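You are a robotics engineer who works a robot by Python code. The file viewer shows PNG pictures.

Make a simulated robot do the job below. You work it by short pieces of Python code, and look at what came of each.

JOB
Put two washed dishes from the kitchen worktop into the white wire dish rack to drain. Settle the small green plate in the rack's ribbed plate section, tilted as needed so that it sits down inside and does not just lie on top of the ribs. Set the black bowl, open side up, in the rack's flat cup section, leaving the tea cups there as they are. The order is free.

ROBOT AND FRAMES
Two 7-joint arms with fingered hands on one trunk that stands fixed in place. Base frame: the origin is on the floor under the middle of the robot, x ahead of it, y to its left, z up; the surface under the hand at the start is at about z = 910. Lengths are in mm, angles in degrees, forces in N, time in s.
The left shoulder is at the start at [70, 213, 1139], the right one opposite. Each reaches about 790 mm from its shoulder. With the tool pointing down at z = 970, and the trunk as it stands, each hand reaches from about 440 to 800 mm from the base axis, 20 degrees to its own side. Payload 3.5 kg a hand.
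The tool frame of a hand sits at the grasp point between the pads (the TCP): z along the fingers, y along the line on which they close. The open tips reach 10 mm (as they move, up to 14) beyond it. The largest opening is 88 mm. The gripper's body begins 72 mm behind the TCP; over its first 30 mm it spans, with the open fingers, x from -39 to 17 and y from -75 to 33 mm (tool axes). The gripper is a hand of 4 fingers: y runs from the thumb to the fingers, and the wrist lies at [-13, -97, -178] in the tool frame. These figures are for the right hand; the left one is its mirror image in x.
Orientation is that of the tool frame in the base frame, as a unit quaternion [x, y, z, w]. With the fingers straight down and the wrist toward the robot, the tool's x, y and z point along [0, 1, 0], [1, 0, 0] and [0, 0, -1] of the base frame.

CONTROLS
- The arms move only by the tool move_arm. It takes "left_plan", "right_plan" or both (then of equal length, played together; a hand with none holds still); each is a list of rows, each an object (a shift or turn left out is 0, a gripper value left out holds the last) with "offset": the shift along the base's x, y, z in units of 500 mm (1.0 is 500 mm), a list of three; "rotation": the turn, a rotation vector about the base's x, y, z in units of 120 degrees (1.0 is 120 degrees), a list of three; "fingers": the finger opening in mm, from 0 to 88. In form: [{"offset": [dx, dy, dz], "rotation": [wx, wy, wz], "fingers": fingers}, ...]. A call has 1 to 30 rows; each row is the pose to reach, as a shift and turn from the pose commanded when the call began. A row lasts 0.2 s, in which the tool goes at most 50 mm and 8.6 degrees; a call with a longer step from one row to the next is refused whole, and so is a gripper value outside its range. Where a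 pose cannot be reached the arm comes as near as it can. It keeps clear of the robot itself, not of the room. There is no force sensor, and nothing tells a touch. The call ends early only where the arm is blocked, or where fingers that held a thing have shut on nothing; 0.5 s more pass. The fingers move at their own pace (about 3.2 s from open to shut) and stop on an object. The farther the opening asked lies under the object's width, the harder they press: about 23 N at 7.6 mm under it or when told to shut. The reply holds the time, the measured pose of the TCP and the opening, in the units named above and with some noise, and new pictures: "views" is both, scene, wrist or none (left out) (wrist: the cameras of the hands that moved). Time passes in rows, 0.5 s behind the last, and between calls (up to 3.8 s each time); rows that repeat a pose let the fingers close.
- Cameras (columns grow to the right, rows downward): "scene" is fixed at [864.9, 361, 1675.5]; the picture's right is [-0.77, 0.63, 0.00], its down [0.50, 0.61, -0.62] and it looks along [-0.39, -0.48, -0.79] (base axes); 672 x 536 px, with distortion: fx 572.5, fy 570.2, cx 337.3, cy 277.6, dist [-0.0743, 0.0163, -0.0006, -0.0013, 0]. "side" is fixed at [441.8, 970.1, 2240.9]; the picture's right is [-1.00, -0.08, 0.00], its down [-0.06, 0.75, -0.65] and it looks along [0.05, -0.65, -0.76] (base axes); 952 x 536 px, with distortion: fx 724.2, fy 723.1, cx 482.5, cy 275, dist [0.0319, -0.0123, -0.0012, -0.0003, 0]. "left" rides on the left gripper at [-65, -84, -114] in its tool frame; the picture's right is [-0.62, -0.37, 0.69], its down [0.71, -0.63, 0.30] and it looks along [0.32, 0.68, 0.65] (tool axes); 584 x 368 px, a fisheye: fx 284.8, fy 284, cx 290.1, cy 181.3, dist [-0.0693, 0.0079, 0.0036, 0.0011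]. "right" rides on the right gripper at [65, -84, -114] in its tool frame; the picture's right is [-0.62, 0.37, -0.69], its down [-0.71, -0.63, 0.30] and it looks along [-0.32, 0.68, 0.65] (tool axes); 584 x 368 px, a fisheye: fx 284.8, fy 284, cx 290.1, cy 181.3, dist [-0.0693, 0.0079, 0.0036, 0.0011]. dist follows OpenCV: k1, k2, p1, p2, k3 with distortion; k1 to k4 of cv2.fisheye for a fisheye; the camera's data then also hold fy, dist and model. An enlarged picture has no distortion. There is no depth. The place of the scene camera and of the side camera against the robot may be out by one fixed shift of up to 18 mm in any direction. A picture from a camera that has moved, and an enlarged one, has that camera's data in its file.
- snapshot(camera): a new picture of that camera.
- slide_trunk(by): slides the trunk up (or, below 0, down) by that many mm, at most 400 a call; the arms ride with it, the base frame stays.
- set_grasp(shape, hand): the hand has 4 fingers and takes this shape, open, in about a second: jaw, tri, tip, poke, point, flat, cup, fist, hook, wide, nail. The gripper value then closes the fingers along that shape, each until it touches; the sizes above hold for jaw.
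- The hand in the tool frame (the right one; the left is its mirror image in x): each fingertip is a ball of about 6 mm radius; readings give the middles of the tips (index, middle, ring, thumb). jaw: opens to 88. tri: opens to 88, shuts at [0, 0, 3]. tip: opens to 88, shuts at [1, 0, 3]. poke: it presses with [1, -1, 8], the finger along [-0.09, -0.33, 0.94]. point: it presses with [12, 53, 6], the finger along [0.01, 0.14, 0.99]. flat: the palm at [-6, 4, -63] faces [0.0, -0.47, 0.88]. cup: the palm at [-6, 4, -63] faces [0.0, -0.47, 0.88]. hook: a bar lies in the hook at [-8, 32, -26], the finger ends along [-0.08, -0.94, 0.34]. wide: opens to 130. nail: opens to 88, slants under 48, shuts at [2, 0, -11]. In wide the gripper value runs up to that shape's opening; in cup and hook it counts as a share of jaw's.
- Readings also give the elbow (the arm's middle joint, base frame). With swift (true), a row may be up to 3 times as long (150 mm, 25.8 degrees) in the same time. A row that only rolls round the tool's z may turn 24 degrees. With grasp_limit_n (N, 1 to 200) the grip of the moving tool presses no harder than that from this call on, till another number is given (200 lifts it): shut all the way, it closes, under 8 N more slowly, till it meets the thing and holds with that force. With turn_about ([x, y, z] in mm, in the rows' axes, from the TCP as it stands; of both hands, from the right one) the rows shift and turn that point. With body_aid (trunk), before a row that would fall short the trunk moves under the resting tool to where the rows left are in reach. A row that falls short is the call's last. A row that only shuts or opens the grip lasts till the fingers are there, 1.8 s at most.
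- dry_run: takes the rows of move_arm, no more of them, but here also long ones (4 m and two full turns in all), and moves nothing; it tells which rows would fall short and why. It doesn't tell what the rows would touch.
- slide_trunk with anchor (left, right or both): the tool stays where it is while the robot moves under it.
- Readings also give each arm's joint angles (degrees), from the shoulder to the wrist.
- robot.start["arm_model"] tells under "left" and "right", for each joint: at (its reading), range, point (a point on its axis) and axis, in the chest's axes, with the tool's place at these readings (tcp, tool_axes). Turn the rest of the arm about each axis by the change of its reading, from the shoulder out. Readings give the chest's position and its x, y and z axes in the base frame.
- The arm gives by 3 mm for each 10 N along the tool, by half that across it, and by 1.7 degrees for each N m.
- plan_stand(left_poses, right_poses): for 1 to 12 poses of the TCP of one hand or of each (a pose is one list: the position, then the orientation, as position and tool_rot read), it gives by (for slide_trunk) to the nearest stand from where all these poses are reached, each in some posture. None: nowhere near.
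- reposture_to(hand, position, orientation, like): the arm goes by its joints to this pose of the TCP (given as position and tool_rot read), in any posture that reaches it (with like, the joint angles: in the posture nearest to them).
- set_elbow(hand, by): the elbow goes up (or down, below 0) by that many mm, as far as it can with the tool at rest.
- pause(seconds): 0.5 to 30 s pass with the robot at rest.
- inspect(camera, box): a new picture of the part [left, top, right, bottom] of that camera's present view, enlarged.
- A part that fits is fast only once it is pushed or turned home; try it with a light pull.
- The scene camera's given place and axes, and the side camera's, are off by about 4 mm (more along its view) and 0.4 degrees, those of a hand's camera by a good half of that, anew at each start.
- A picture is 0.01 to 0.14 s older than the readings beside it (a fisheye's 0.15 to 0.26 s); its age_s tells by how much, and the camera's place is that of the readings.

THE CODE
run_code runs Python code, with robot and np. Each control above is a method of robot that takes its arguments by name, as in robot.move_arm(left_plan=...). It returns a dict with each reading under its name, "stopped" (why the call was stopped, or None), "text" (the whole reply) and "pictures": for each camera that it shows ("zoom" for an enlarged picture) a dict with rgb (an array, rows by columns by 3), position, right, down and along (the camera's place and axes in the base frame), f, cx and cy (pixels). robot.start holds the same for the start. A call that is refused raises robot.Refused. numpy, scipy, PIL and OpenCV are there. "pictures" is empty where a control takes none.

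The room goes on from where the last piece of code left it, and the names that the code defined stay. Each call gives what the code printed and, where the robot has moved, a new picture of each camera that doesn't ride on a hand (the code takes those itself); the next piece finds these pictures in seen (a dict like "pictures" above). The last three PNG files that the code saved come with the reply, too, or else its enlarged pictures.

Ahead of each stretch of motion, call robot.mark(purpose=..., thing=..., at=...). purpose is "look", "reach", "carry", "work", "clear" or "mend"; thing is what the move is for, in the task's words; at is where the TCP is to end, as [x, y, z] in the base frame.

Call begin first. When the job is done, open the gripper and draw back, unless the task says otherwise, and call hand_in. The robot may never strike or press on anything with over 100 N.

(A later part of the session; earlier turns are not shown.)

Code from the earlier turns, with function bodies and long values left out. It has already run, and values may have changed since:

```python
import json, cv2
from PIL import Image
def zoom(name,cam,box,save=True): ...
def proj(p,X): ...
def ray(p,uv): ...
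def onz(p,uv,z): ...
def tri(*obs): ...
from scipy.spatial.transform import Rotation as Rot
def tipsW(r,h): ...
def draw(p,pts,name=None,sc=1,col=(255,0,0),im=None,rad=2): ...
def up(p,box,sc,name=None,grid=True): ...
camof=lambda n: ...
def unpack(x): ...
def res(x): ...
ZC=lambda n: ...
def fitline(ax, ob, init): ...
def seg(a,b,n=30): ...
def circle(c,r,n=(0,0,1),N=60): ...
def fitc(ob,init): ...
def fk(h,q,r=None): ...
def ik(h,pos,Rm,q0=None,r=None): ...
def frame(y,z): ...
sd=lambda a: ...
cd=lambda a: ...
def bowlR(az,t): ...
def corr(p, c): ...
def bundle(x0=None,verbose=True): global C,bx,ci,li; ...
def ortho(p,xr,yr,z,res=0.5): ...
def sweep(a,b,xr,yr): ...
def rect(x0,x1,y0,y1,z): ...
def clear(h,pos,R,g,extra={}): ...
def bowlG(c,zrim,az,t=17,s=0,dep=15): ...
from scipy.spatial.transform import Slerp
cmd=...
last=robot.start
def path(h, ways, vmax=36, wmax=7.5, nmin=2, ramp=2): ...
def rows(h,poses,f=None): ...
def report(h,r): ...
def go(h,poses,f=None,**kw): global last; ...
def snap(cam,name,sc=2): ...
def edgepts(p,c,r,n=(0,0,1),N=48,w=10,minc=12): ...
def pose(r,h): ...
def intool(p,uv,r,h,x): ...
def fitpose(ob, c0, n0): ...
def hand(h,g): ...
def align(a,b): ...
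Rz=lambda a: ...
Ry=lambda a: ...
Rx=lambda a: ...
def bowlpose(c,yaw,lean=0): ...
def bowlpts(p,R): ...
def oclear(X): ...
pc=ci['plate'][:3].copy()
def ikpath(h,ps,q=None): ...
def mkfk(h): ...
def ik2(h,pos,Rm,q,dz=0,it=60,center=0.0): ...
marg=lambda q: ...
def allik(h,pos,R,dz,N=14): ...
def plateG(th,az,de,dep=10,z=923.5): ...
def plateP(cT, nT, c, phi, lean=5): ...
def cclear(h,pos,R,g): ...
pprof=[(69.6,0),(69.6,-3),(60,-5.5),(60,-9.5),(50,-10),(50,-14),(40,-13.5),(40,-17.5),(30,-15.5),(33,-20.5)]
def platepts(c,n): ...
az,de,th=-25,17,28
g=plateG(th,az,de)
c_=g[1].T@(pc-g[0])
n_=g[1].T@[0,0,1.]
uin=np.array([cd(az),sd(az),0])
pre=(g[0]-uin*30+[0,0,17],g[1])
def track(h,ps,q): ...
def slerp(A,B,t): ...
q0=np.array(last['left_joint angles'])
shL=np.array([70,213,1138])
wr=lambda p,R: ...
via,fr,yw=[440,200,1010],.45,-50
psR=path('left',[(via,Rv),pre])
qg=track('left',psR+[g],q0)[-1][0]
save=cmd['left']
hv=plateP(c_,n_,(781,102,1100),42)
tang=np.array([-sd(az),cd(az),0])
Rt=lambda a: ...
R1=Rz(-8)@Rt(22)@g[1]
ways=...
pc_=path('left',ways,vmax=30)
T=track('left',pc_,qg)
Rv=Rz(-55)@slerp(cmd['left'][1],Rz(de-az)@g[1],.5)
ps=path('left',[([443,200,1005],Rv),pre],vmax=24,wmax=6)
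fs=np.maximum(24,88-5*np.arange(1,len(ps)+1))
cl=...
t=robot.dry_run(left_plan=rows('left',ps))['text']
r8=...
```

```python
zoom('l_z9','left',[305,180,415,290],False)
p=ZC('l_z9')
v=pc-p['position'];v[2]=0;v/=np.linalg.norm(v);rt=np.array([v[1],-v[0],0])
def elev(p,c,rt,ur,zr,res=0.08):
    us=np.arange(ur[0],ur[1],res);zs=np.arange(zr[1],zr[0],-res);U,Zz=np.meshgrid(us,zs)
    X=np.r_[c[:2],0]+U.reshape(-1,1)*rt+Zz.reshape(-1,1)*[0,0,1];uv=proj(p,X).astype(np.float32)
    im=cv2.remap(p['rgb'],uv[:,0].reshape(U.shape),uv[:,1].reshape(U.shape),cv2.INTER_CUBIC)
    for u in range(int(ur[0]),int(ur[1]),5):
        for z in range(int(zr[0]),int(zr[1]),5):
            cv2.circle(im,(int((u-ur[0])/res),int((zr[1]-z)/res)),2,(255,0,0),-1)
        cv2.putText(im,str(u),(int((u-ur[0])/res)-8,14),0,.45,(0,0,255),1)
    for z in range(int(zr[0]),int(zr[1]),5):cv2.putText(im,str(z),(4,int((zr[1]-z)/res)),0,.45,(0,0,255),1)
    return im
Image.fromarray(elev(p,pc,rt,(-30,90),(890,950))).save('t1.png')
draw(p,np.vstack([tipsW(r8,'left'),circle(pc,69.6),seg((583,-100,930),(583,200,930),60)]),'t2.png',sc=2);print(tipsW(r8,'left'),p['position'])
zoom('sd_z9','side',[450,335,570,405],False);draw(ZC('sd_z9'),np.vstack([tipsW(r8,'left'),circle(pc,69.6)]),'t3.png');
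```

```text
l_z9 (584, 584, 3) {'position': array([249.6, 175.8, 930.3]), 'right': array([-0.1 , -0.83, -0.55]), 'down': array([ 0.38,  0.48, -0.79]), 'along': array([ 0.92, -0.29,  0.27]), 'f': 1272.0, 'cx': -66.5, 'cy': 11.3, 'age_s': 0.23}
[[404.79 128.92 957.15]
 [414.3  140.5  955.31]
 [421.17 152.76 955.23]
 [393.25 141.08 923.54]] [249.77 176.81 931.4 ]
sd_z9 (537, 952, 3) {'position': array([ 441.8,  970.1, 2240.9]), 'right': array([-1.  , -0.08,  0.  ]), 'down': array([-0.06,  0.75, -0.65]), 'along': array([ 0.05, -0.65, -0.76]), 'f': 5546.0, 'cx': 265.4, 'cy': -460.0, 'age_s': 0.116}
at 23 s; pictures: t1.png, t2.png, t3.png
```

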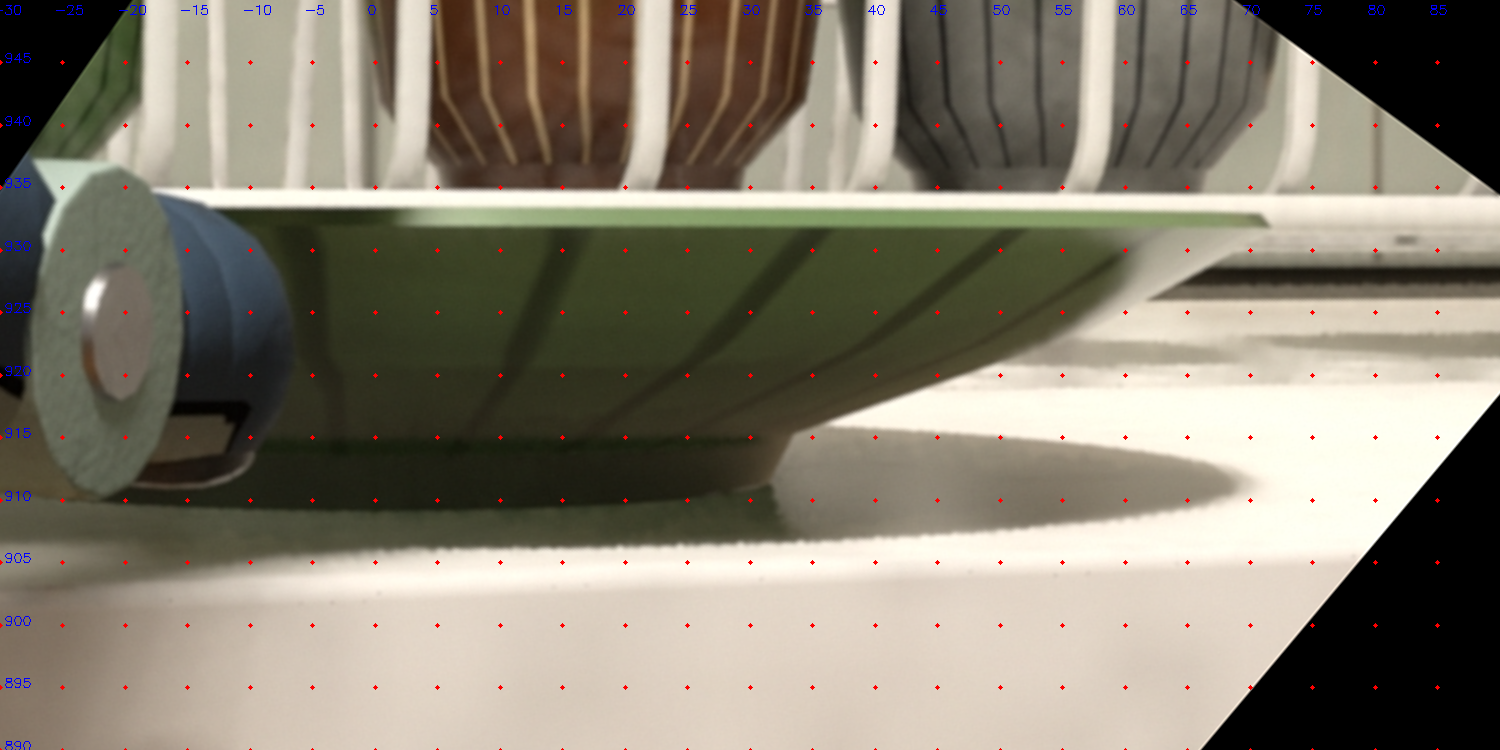

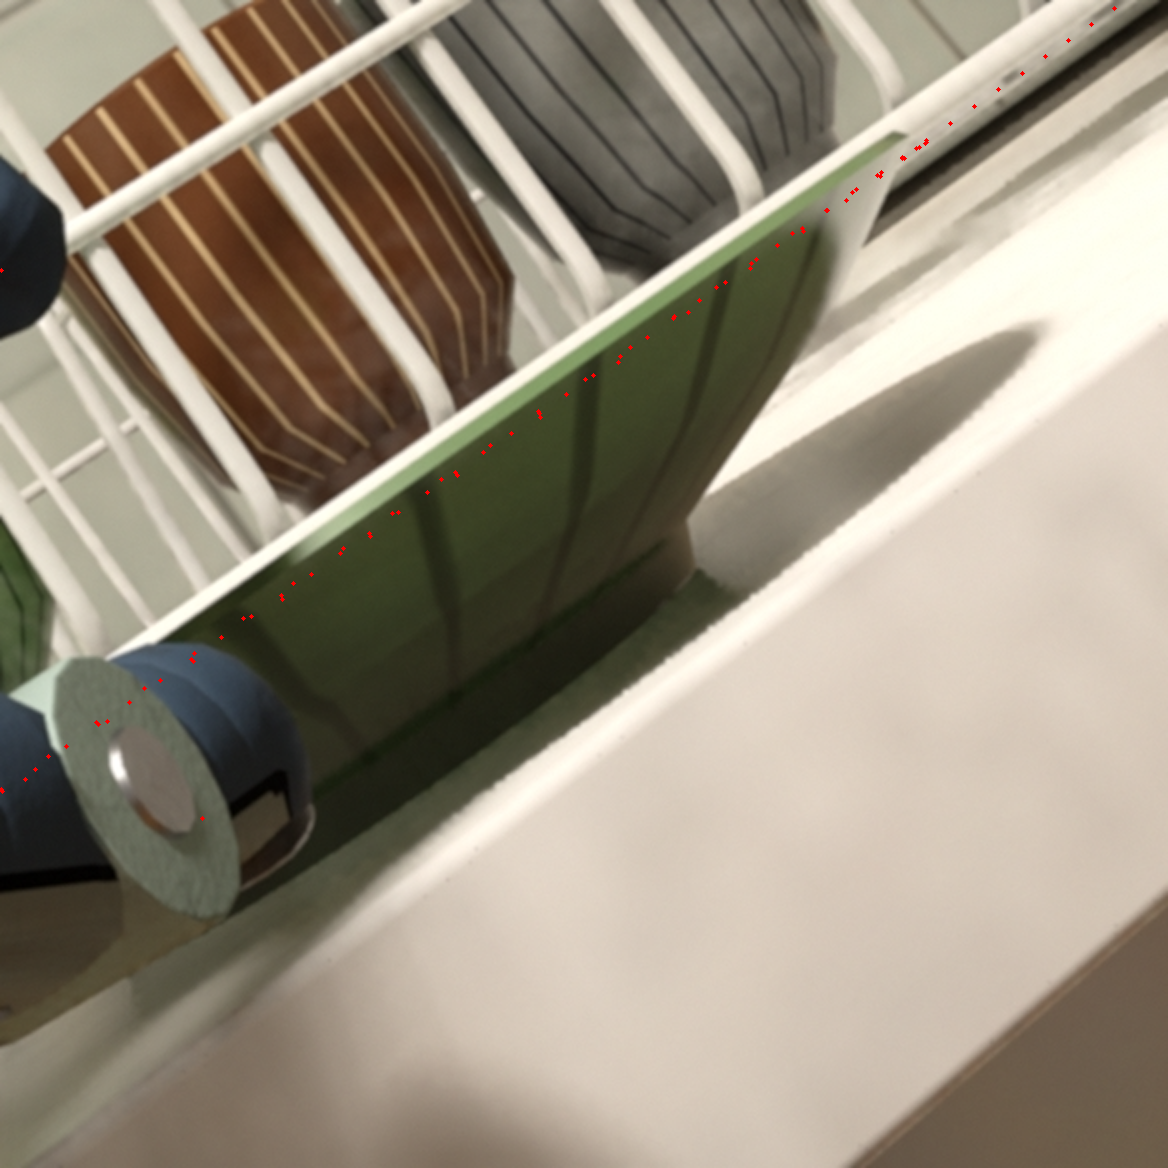

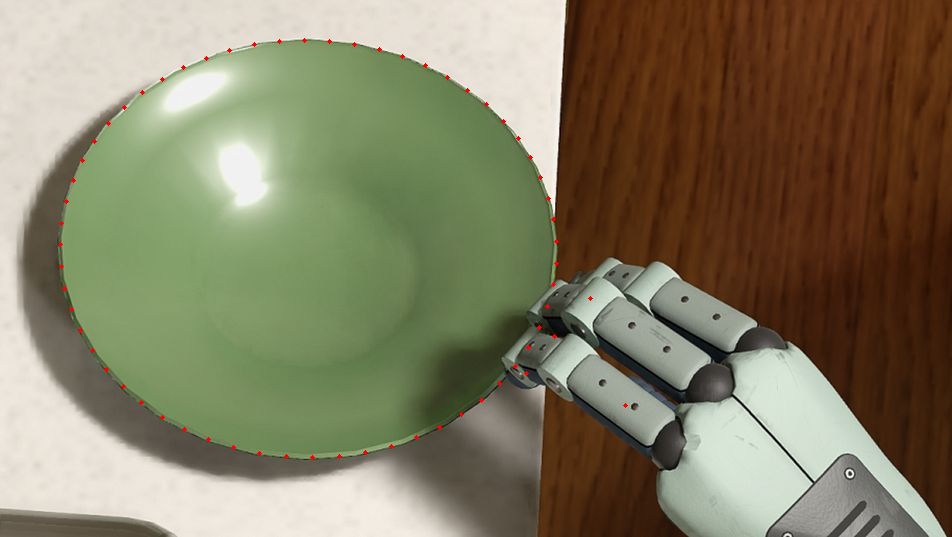

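```python
pc=np.array([483.8,99.3,930.5])
pprof=[(69.5,0),(68.5,1),(66,-2.3),(60,-6),(53.7,-9),(49,-11),(44.3,-13),(39,-15),(33.5,-16.8),(32,-20.7)]
gR=plateG(26,az,de)[1]
def thumbpose(rad,z,g_):
    T=np.r_[pc[:2]-rad*uin[:2],z];return T-gR@np.array([0,-g_/2-6.6,2.7]),gR
tw=tipsW(r8,'left')[3];print(np.linalg.norm(tw[:2]-pc[:2]))
bias=np.array([0.6,0,0])
seq=[(94,922,22),(85,919.5,18),(75,918,14),(67,917,14),(62.5,916.8,14),(60.5,916.8,14)]
ps=[(thumbpose(*s_)[0]+bias,slerp(cmd['left'][1],gR,min(1,(i+1)/3))) for i,s_ in enumerate(seq)]
for (p,R),s_ in zip(ps,seq):print(p,cclear('left',p,R,s_[2]),clear('left',p,R,s_[2],{'plate':(platepts(pc,(0,0,1)),0)})['plate'])
t=robot.dry_run(left_plan=rows('left',ps))['text'];print(t)
if t.startswith('every'):
    r=go('left',ps,[20,17,14,14,14,14],views='wrist');r9=r
    zoom('l_z10','left',[270,170,410,310],False);p=ZC('l_z10')
    tw=tipsW(r9,'left');print(tw,np.linalg.norm(tw[:,:2]-pc[:2],axis=1),p['position'])
    v=tw[3]-p['position'];v[2]=0;v/=np.linalg.norm(v);rt=np.array([v[1],-v[0],0])
    Image.fromarray(elev(p,tw[3],rt,(-40,60),(895,955))).save('t1.png')
    zoom('sd_z10','side',[450,335,570,405],False);draw(ZC('sd_z10'),np.vstack([tw,circle(pc,69.6)]),'t2.png');
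```

```text
99.72172482103232
[404.43 137.46 938.95] ('thumb', 11.6) ('ring', 15)
[411.79 134.03 934.65] ('thumb', 4.4) ('ring', 8)
[420.06 130.17 931.36] ('thumb', 1.7) ('ring', 4)
[427.31 126.79 930.36] ('thumb', 0.7) ('thumb', 3)
[431.39 124.89 930.16] ('thumb', 0.5) ('thumb', 1)
[433.2  124.05 930.16] ('thumb', 0.5) ('thumb', 1)
every row is in reach
left fingertips at the last pose, as now bent (base frame): [[437.0, 115.0, 947.0], [446.0, 126.0, 945.0], [453.0, 138.0, 944.0], [425.0, 126.0, 913.0]]
left stopped None t 25.0 pos [430.3 123.7 931.2] err [-2.9  -0.35  1.04] rot err [-0.1   0.03  0.14] gap 12.7 
 tips [[-4.6, 12.8, 2.7], [9.0, 12.6, 2.9], [23.0, 13.2, -0.2], [0.2, -13.8, 2.2]] q [68.2, 61.5, 44.5, 125.3, -69.9, -2.7, -124.1] chest [3.3, 1.5, 1138.3]
l_z10 (584, 584, 3) {'position': array([281.9, 159.4, 911.6]), 'right': array([-0.09, -0.84, -0.54]), 'down': array([ 0.41,  0.46, -0.79]), 'along': array([ 0.91, -0.29,  0.3 ]), 'f': 1001.9, 'cx': 79.2, 'cy': 42.8, 'age_s': 0.206}
[[434.22 116.19 942.17]
 [442.99 126.39 940.14]
 [450.16 138.82 940.16]
 [426.38 124.99 917.85]] [52.37 48.99 51.9  62.91] [282.04 160.43 912.68]
sd_z10 (537, 952, 3) {'position': array([ 441.8,  970.1, 2240.9]), 'right': array([-1.  , -0.08,  0.  ]), 'down': array([-0.06,  0.75, -0.65]), 'along': array([ 0.05, -0.65, -0.76]), 'f': 5546.0, 'cx': 265.4, 'cy': -460.0, 'age_s': 0.092}
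at 25 s; pictures: scene, side, t1.png, t2.png
```

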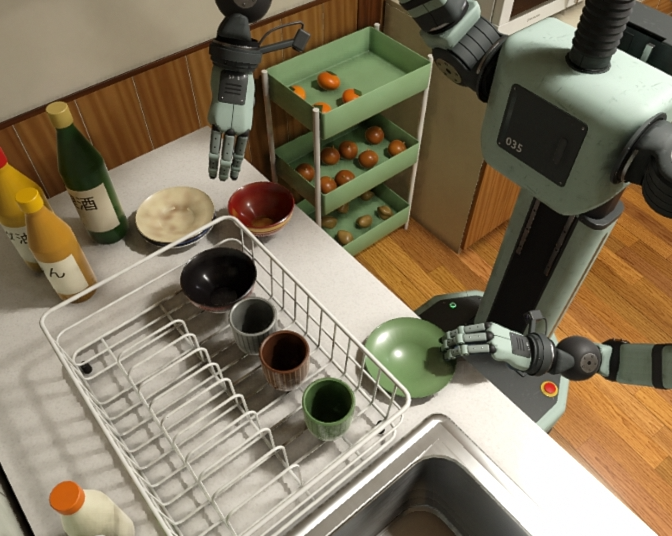

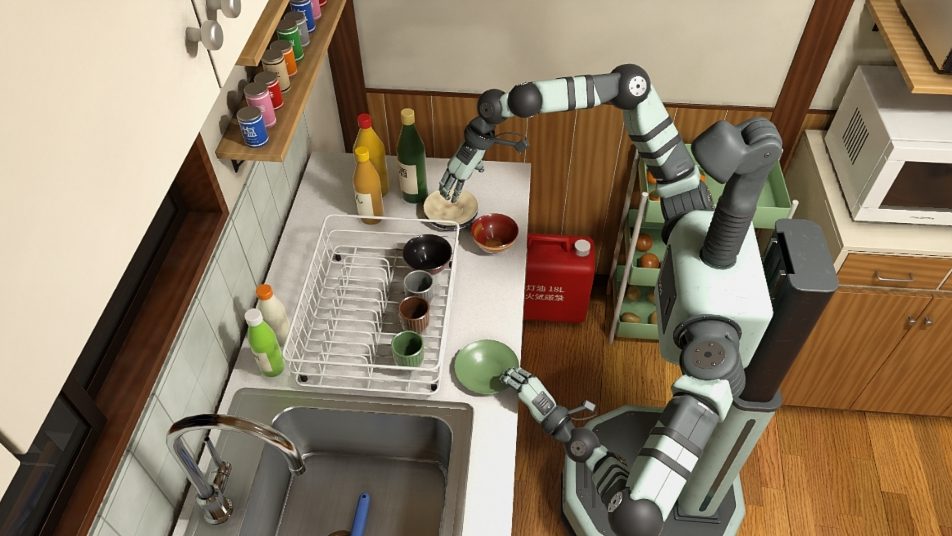

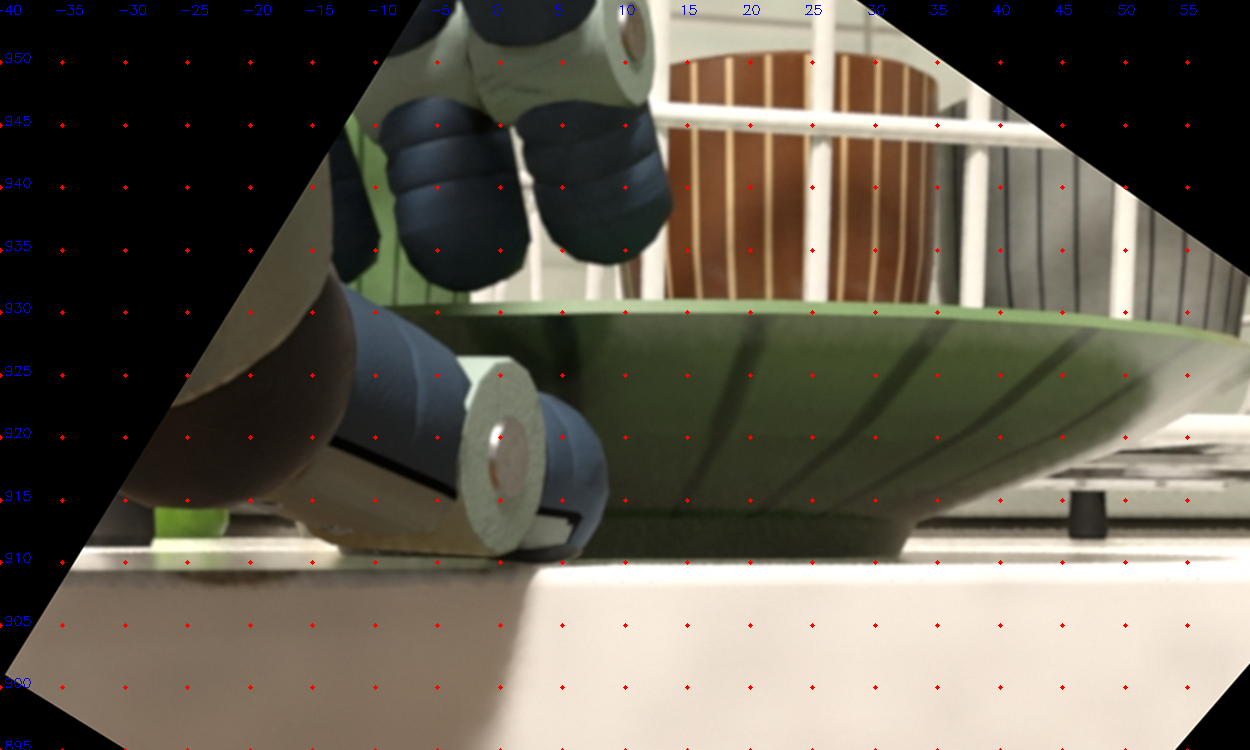

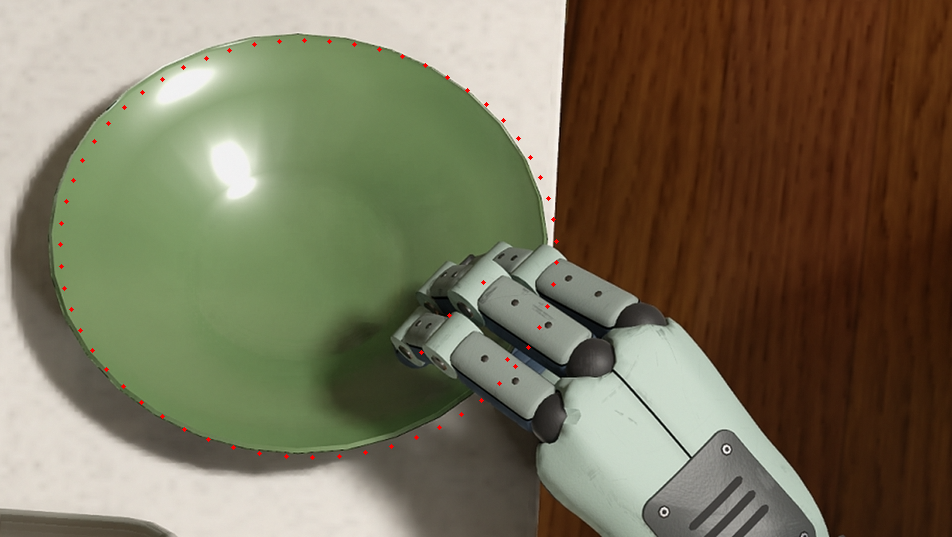

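```python
gR=plateG(30,az,de)[1]
seq=[(60.3,917.8,9),(60,918.3,3),(60,918.3,0)]
ps=[(thumbpose(*s_)[0]+bias,slerp(cmd['left'][1],gR,min(1,(i+1)/2))) for i,s_ in enumerate(seq)]
r=go('left',ps+[ps[-1]],0,views='wrist');r10=r
zoom('l_z11','left',[270,170,410,310],False);p=ZC('l_z11')
tw=tipsW(r10,'left');print(tw,p['position'])
v=tw[3]-p['position'];v[2]=0;v/=np.linalg.norm(v);rt=np.array([v[1],-v[0],0])
Image.fromarray(elev(p,tw[3],rt,(-40,60),(895,955))).save('t1.png')
zoom('sd_z11','side',[450,335,570,405],False);zoom('sc_z11','scene',[355,300,495,410],False)
c0=pc+[3,-2.5,0]
ob=[(ZC(k),edgepts(ZC(k),c0,69.6,N=40,w=10,minc=5),69.6,0) for k in['sd_z11','sc_z11']]
c,n,e=fitpose(ob,c0,(0,0,1));print(c,np.degrees(np.arcsin(n[:2])),e,np.linalg.norm(np.cross(tw-c,n),axis=1),(tw-c)@n)
for k,f in[('sd_z11','t2.png'),('sc_z11','t3.png')]:draw(ZC(k),np.vstack([tw,circle(c,69.6,n)]),f,sc=2)
```

```text
left stopped None t 26.3 pos [429.2 123.8 927.5] err [-2.12 -1.12  2.19] rot err [-0.2  -0.33  0.19] gap 0.0 
 tips [[-6.3, 5.3, 3.6], [7.3, 5.1, 3.0], [22.8, 6.7, 0.4], [-1.7, -5.1, 1.8]] q [70.9, 63.4, 43.4, 127.6, -66.0, 0.2, -123.4] chest [3.3, 1.2, 1138.3]
l_z11 (584, 584, 3) {'position': array([279.3, 161.7, 919.1]), 'right': array([-0.12, -0.82, -0.56]), 'down': array([ 0.36,  0.49, -0.79]), 'along': array([ 0.92, -0.3 ,  0.24]), 'f': 1001.9, 'cx': 79.2, 'cy': 42.8, 'age_s': 0.2}
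[[429.87 115.7  931.32]
 [438.   126.46 929.46]
 [446.87 139.53 929.82]
 [426.97 122.45 922.46]] [279.5 162.7 920.2]
sd_z11 (537, 952, 3) {'position': array([ 441.8,  970.1, 2240.9]), 'right': array([-1.  , -0.08,  0.  ]), 'down': array([-0.06,  0.75, -0.65]), 'along': array([ 0.05, -0.65, -0.76]), 'f': 5546.0, 'cx': 265.4, 'cy': -460.0, 'age_s': 0.12}
sc_z11 (538, 672, 3) {'position': array([ 864.9,  361. , 1675.5]), 'right': array([-0.77,  0.63,  0.  ]), 'down': array([ 0.5 ,  0.61, -0.62]), 'along': array([-0.39, -0.48, -0.79]), 'f': 2713.8, 'cx': -84.0, 'cy': -103.1, 'age_s': 0.081}
[485.7   97.94 932.  ] [-2.25  2.52] 1.0876271695964506 [58.54 55.63 56.93 64.06] [ 2.3   0.59  1.18 -6.13]
at 26 s; pictures: scene, side, t1.png, t2.png, t3.png
```

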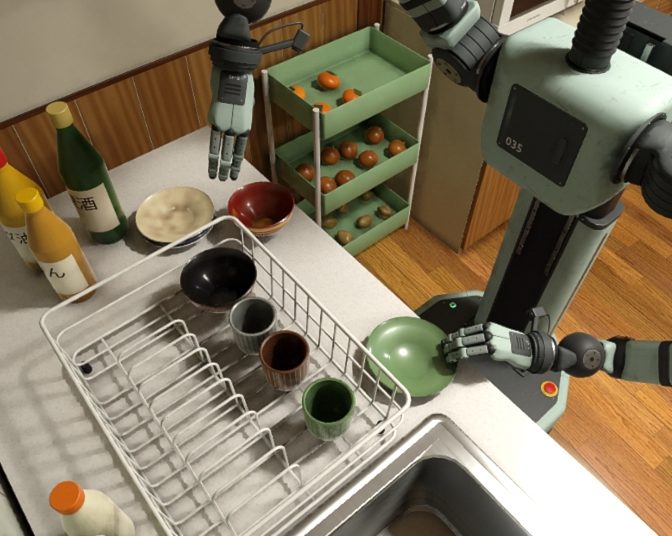

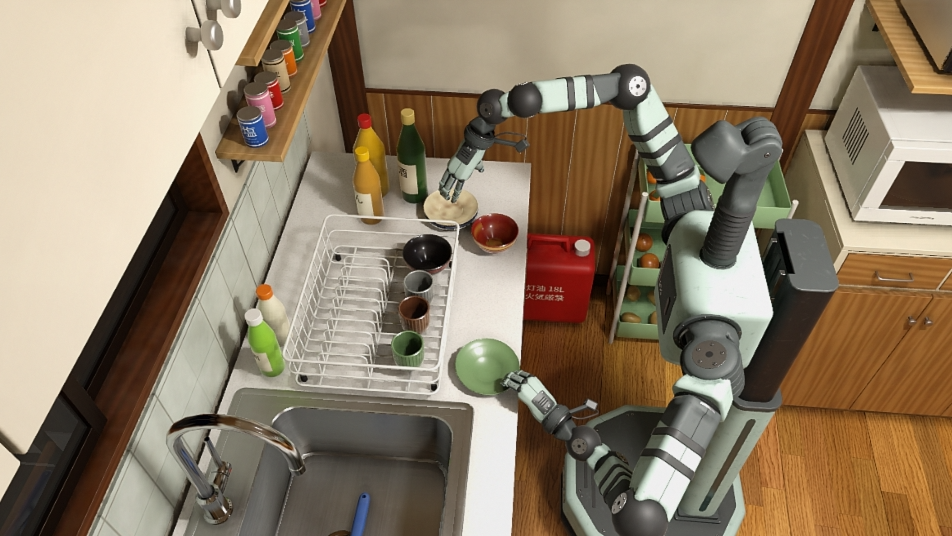

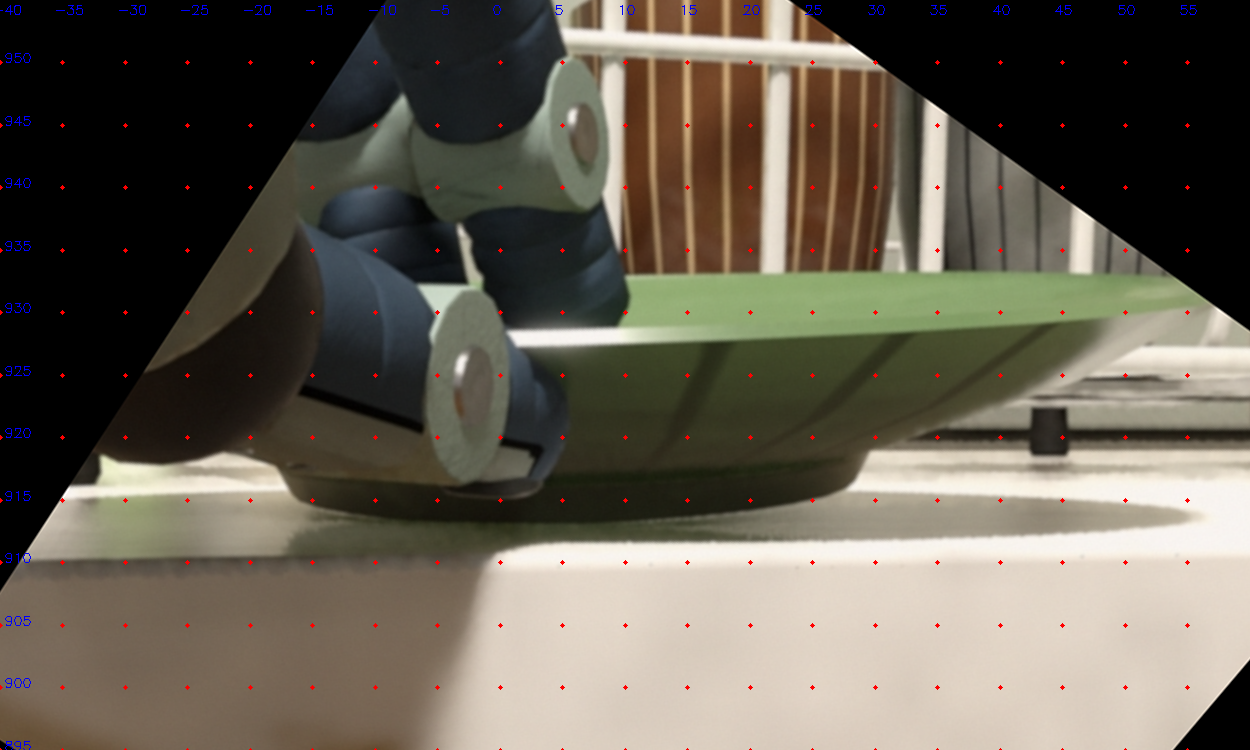

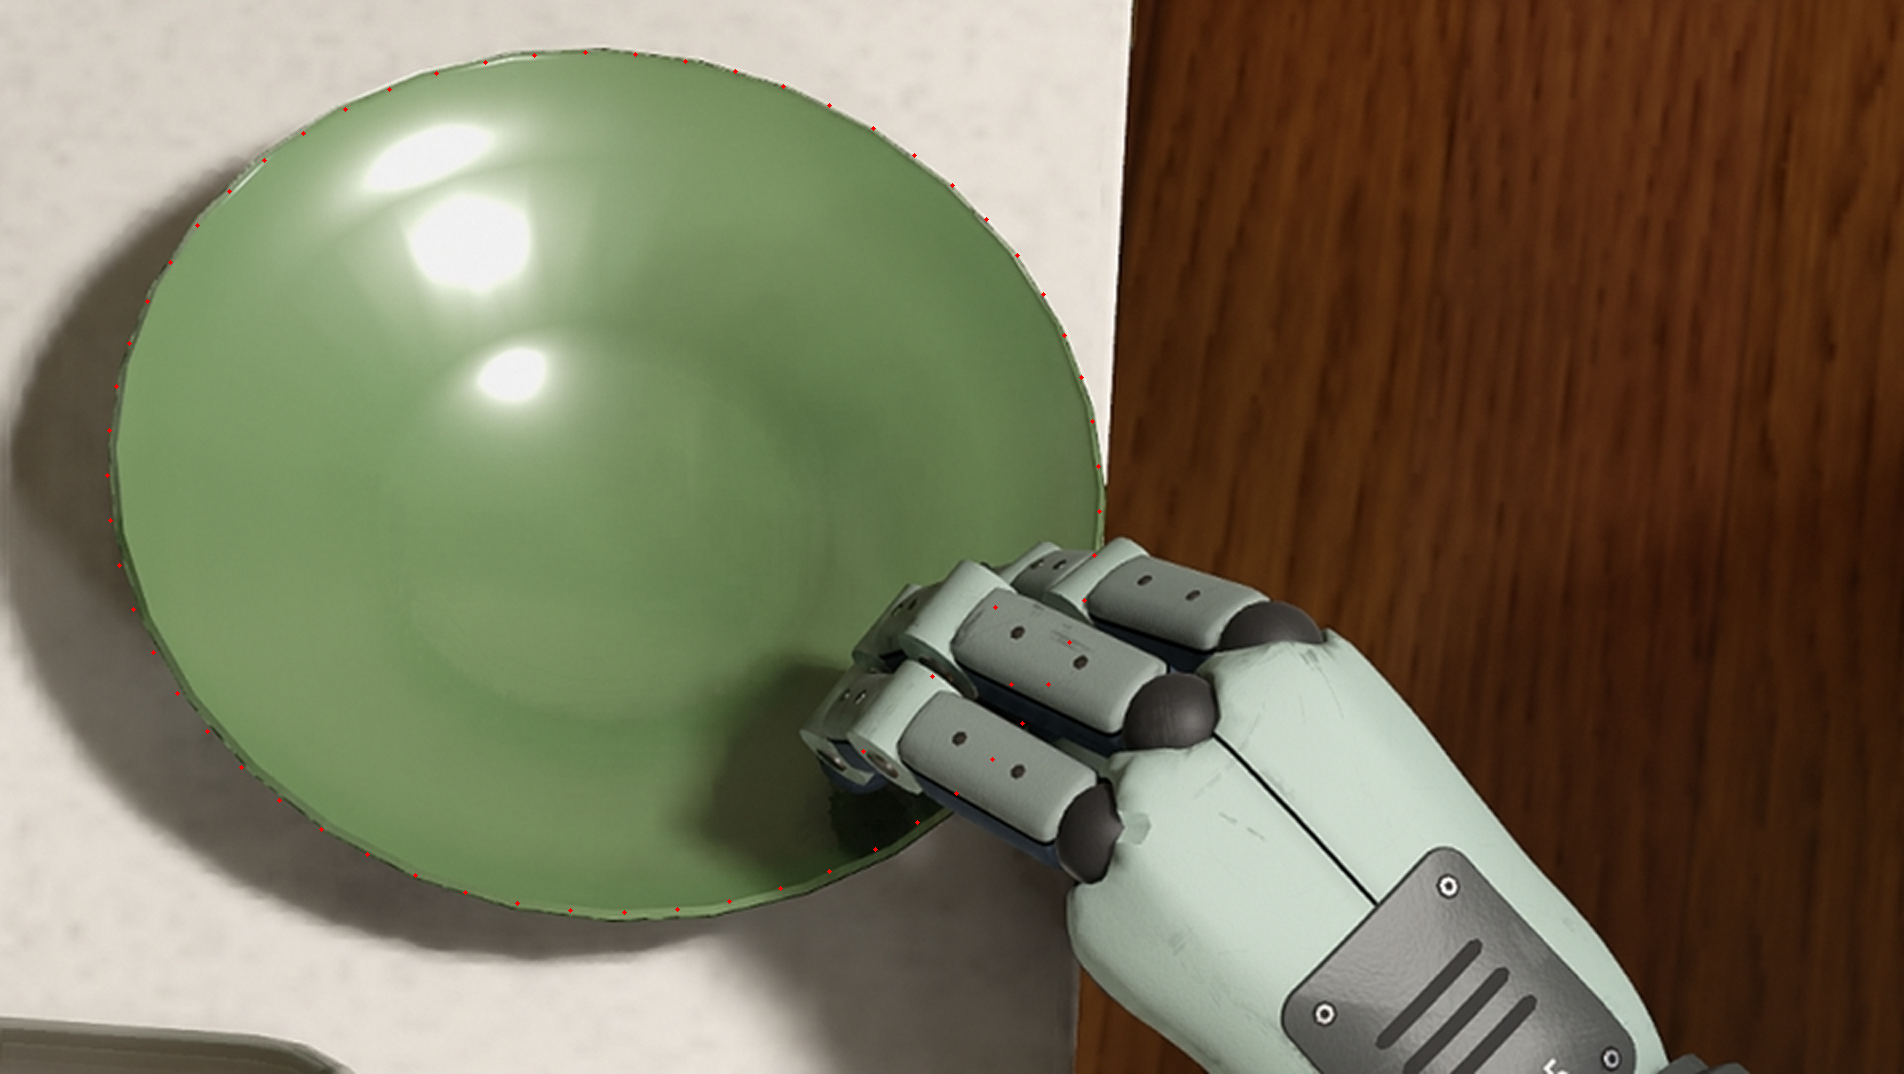

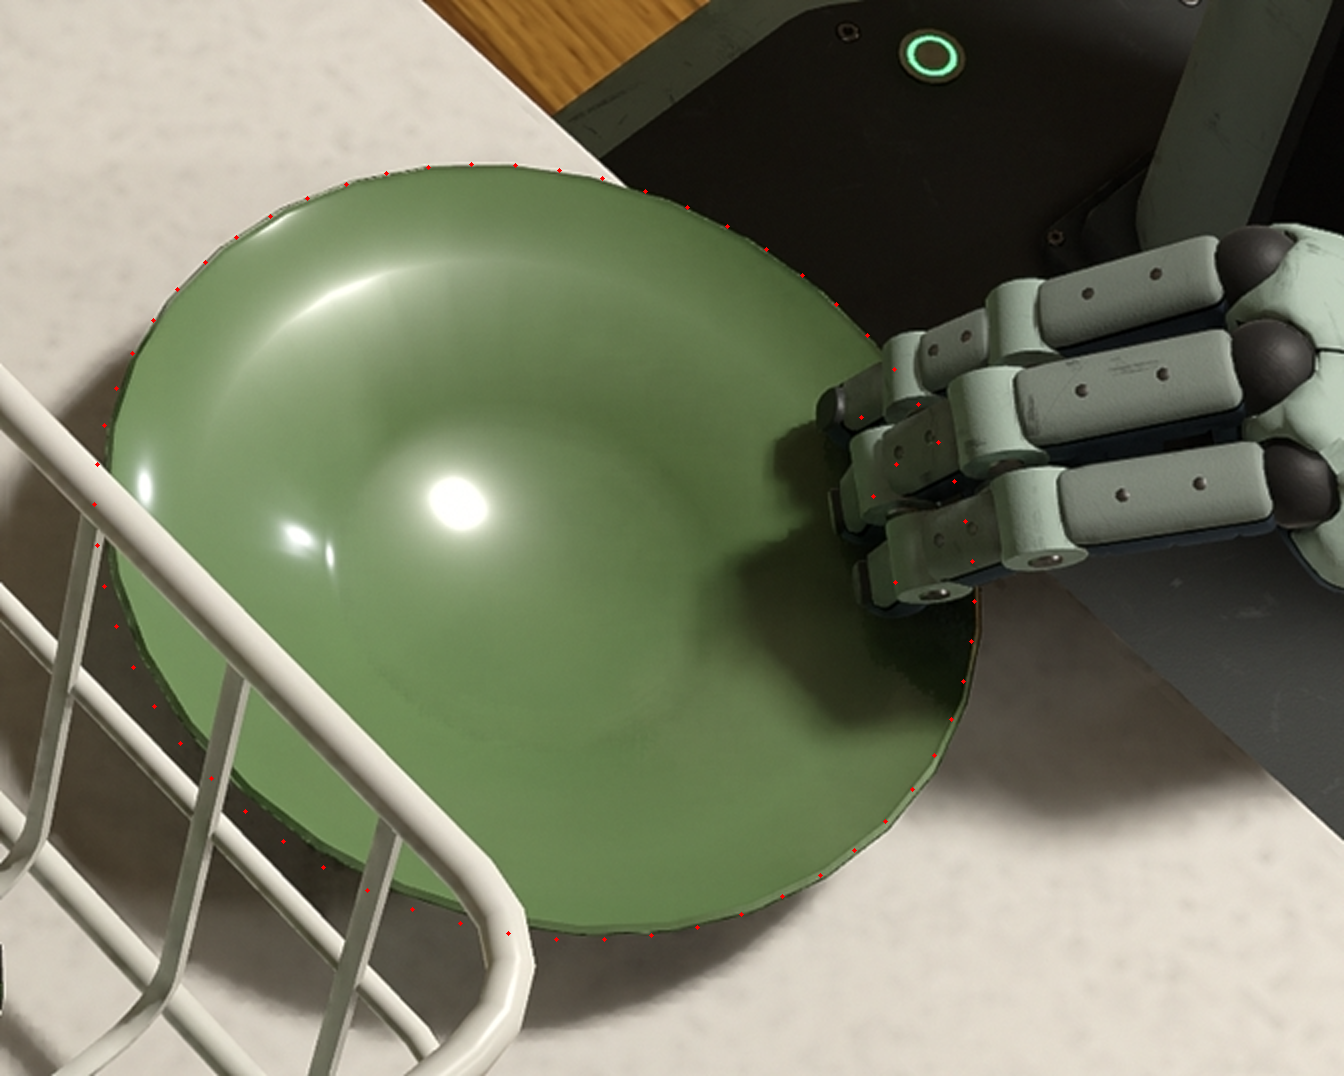

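```python
robot.mark(purpose='carry',thing='small green plate',at=[744,100,1050])
p_,R_=cmd['left']
r=go('left',[(p_+[0,0,d],R_) for d in(4,10,17,23)],views='wrist');r11=r
zoom('l_z12','left',[270,170,410,310],False);p=ZC('l_z12')
tw=tipsW(r11,'left');print(tw,p['position'])
v=tw[3]-p['position'];v[2]=0;v/=np.linalg.norm(v);rt=np.array([v[1],-v[0],0])
Image.fromarray(elev(p,tw[3],rt,(-40,70),(905,975))).save('t1.png')
zoom('sd_z12','side',[445,325,575,405]);zoom('sc_z12','scene',[355,295,495,410]);
```

```text
left stopped None t 27.6 pos [428.9 126.1 949.1] err [-2.42  1.18  0.79] rot err [-0.18 -0.14  0.24] gap 0.0 
 tips [[-4.3, 4.7, 4.3], [6.9, 4.7, 2.8], [22.5, 6.0, -0.8], [-1.7, -5.1, 1.8]] q [75.0, 66.4, 43.1, 131.8, -62.7, 1.9, -123.5] chest [3.4, 1.5, 1138.3]
l_z12 (584, 584, 3) {'position': array([278.7, 162.9, 942.2]), 'right': array([-0.12, -0.82, -0.56]), 'down': array([ 0.36,  0.49, -0.8 ]), 'along': array([ 0.93, -0.3 ,  0.23]), 'f': 1001.9, 'cx': 79.2, 'cy': 42.8, 'age_s': 0.228}
[[431.02 119.21 951.77]
 [437.14 128.67 950.83]
 [445.3  142.49 951.38]
 [426.66 124.75 944.07]] [278.9 163.9 943.3]
sd_z12 (537, 952, 3) {'position': array([ 441.8,  970.1, 2240.9]), 'right': array([-1.  , -0.08,  0.  ]), 'down': array([-0.06,  0.75, -0.65]), 'along': array([ 0.05, -0.65, -0.76]), 'f': 4856.2, 'cx': 291.8, 'cy': -336.0, 'age_s': 0.08}
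sc_z12 (538, 672, 3) {'position': array([ 864.9,  361. , 1675.5]), 'right': array([-0.77,  0.63,  0.  ]), 'down': array([ 0.5 ,  0.61, -0.62]), 'along': array([-0.39, -0.48, -0.79]), 'f': 2631.6, 'cx': -71.3, 'cy': -80.3, 'age_s': 0.109}
at 28 s; pictures: scene, side, t1.png, sd_z12.png, sc_z12.png
```

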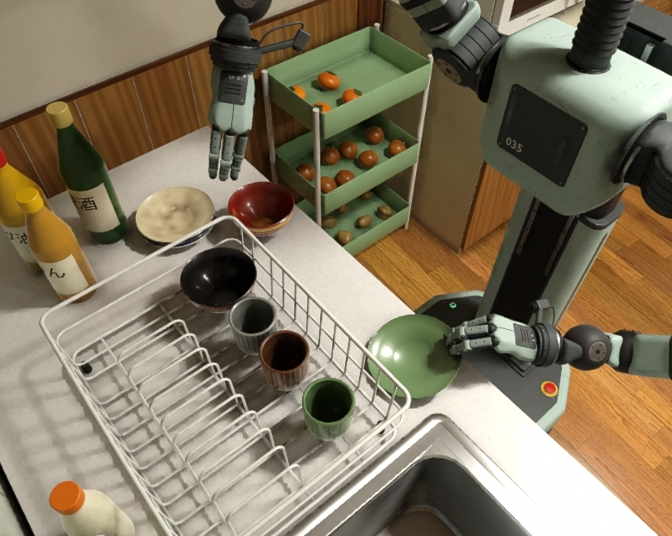

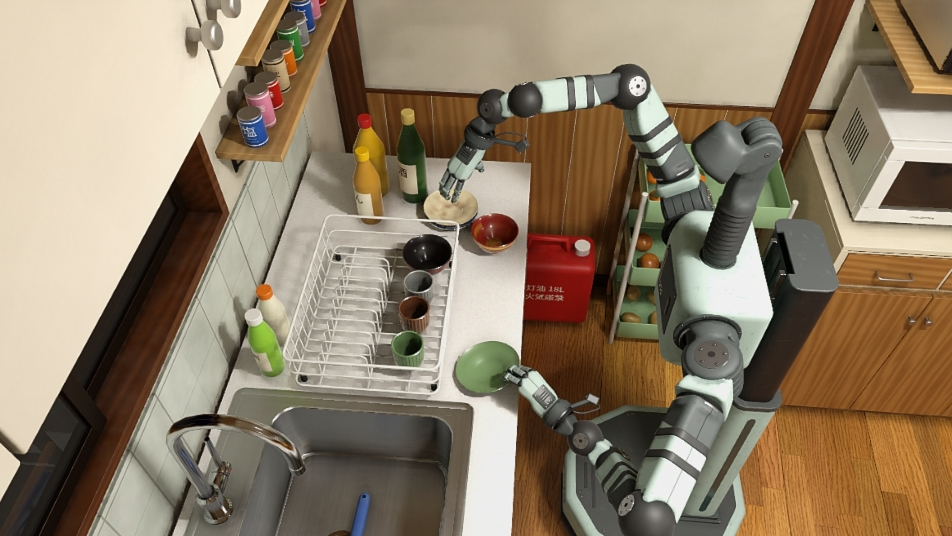

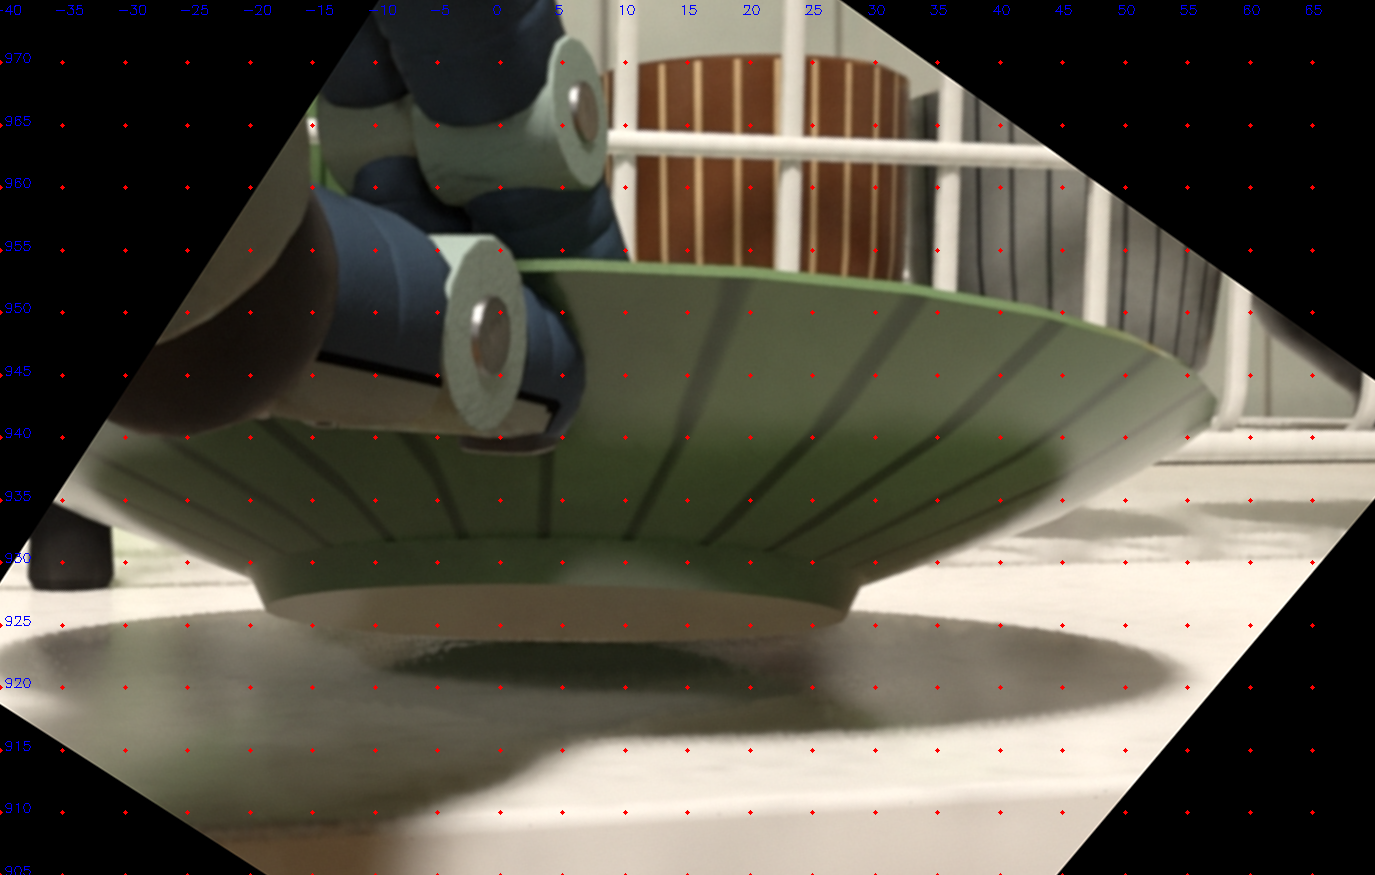

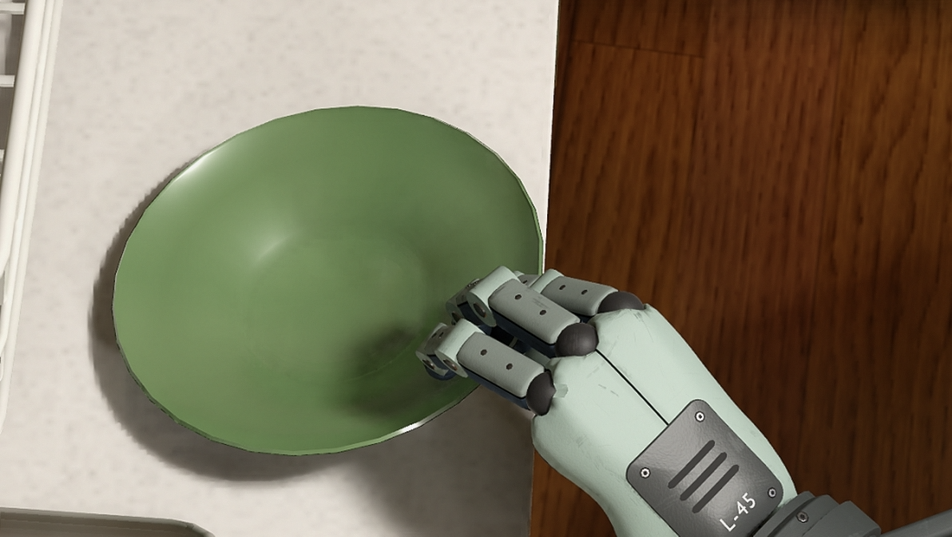

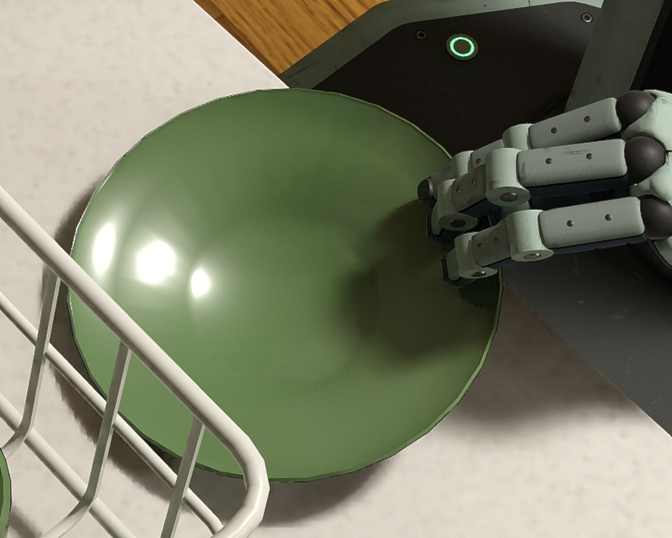

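```python
def elev2px(p,c,rt,ur,zr,uv,res=0.08):
    uv=np.array(uv,float);X=np.r_[c[:2],0]+(ur[0]+uv[:,:1]*res)*rt+(zr[1]-uv[:,1:]*res)*np.array([0,0,1]);return proj(p,X)
E=lambda uv:elev2px(p,tw[3],rt,(-40,70),(905,975),uv)
ob=[(ZC('sd_z12'),[(113,305),(135,225),(215,146),(350,106),(470,137),(542,240),(440,415),(300,455),(170,414)],69.6,0),
(ZC('sc_z12'),[(68,275),(100,188),(190,109),(280,89),(380,111),(498,320),(450,415),(370,466),(280,482),(150,444)],69.6,0),
(p,E([(560,268),(750,275),(950,300),(1100,333),(1190,375),(1215,405)]),69.6,0),
(p,E([(265,608),(400,587),(560,584),(750,595),(847,618),(700,638),(560,641),(380,633)]),32,-20.7)]
for o in(ob,ob[:2]):
    c,n,e=fitpose(o,(482,100,938),(.18,-.1,1));print(c,np.degrees(np.arccos(n[2])),np.degrees(np.arctan2(n[1],n[0])),e,np.linalg.norm(np.cross(tw-c,n),axis=1),(tw-c)@n,'lowest',platepts(c,n)[:,2].min())
c,n,e=fitpose(ob,c,n);pp,RR=pose(r11,'left');c_=RR.T@(c-pp);n_=RR.T@n;print(c_,n_)
ob0=[(ZC('sd_z11'),np.array([(110,470),(200,222),(390,85),(600,48),(830,105),(1020,260),(1104,500),(830,878),(620,921),(360,858),(175,695)])/2,69.6,0),
(ZC('sc_z11'),np.array([(106,450),(150,330),(300,200),(480,165),(690,210),(860,335),(981,600),(915,792),(780,897),(620,935),(330,860),(170,705)])/2,69.6,0)]
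c1,n1,e=fitpose(ob0,(485,98,932),(0,0,1));t1=tipsW(r10,'left');print(c1,np.degrees(np.arccos(n1[2])),e,np.linalg.norm(np.cross(t1-c1,n1),axis=1),(t1-c1)@n1,platepts(c1,n1)[:,2].min())
```

```text
[484.92 103.17 938.97] 11.779703318539305 -20.50449676721641 0.5603432837800535 [57.66 55.44 57.16 61.87] [ 1.07  0.65  1.75 -7.7 ] lowest 912.1775675341797
[484.65 101.87 936.28] 11.76221588229132 -19.27560096314022 0.3906119467641763 [58.34 56.36 58.37 62.63] [ 3.68  3.31  4.48 -5.07] lowest 909.4897229374315
[19.36 21.27 54.22] [-0.08  0.95 -0.3 ]
[485.02  98.79 932.61] 5.315204831017206 0.3819421897669949 [57.59 54.62 55.84 63.34] [ 3.63  1.84  2.36 -4.58] 909.0361829279428
at 28 s; pictures: none, as the robot has not moved
```

```python
p_,R_=cmd['left'];ps=[]
for a,cl in zip([3,8,15,22,29,36,42,46,48],[1,2,4,6,8,11,14,16,17]):
    R=Rt(a)@R_;p=p_+np.array([0.55*a,-0.1*a,0]);p[2]+=911+cl-platepts(p+R@c_,R@n_)[:,2].min();ps.append((p,R))
T=track('left',ps,last['left_joint angles'])
for (p,R),t in zip(ps,T):print(p.round(),t[0].round(),min(oclear(platepts(p+R@c_,R@n_)).values()))
t=robot.dry_run(left_plan=rows('left',ps))['text'];print(t)
if t.startswith('every'):
    r=go('left',ps,views='wrist');r12=r;pp,RR=pose(r,'left')
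    zoom('sd_z13','side',[435,300,575,400],False);zoom('sc_z13','scene',[355,270,515,410],False);zoom('l_z13','left',[230,180,430,368],False)
    for k,f in[('sd_z13','t1.png'),('sc_z13','t2.png'),('l_z13','t3.png')]:draw(ZC(k),circle(pp+RR@c_,69.6,RR@n_),f,rad=1)
```

```text
[433. 125. 954.] [  78.   69.   46.  134.  -55.    6. -120.] 24.9
[436. 124. 962.] [  83.   73.   47.  137.  -46.   11. -115.] 25.4
[440. 123. 974.] [  93.   76.   49.  139.  -29.   19. -104.] 27.3
[443. 123. 988.] [104.  78.  53. 141.  -9.  23. -88.] 29.4
[ 447.  122. 1003.] [114.  76.  57. 140.  10.  23. -70.] 32.9
[ 451.  121. 1017.] [121.  71.  62. 137.  25.  18. -54.] 37.9
[ 454.  121. 1029.] [125.  66.  65. 134.  34.  11. -45.] 43.5
[ 457.  120. 1037.] [127.  63.  66. 131.  39.   6. -41.] 47.7
[ 458.  120. 1040.] [127.  62.  68. 129.  41.   4. -39.] 49.9
every row is in reach
left fingertips at the last pose, as now bent (base frame): [[458.0, 113.0, 1039.0], [462.0, 123.0, 1037.0], [471.0, 137.0, 1037.0], [450.0, 121.0, 1038.0]]
left stopped None t 29.8 pos [ 455.3  119.5 1041. ] err [-2.42 -0.62  1.02] rot err [-0.03  0.08  0.09] gap 0.0 
 tips [[-4.8, 6.3, 4.9], [5.7, 3.9, 3.1], [24.1, 5.2, -2.1], [-1.4, -3.9, 1.0]] q [136.5, 59.7, 55.9, 130.7, 35.4, 3.7, -37.5] chest [3.7, 1.3, 1138.3]
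sd_z13 (537, 952, 3) {'position': array([ 441.8,  970.1, 2240.9]), 'right': array([-1.  , -0.08,  0.  ]), 'down': array([-0.06,  0.75, -0.65]), 'along': array([ 0.05, -0.65, -0.76]), 'f': 3882.6, 'cx': 355.4, 'cy': -134.4, 'age_s': 0.071}
sc_z13 (538, 672, 3) {'position': array([ 864.9,  361. , 1675.5]), 'right': array([-0.77,  0.63,  0.  ]), 'down': array([ 0.5 ,  0.61, -0.62]), 'along': array([-0.39, -0.48, -0.79]), 'f': 2163.0, 'cx': -37.6, 'cy': 28.8, 'age_s': 0.099}
l_z13 (584, 584, 3) {'position': array([ 346.5,  139.2, 1149.3]), 'right': array([-0.57, -0.61, -0.54]), 'down': array([-0.22,  0.75, -0.62]), 'along': array([ 0.79, -0.24, -0.56]), 'f': 608.9, 'cx': 161.0, 'cy': 10.4, 'age_s': 0.218}
at 30 s; pictures: scene, side, t1.png, t2.png, t3.png
```

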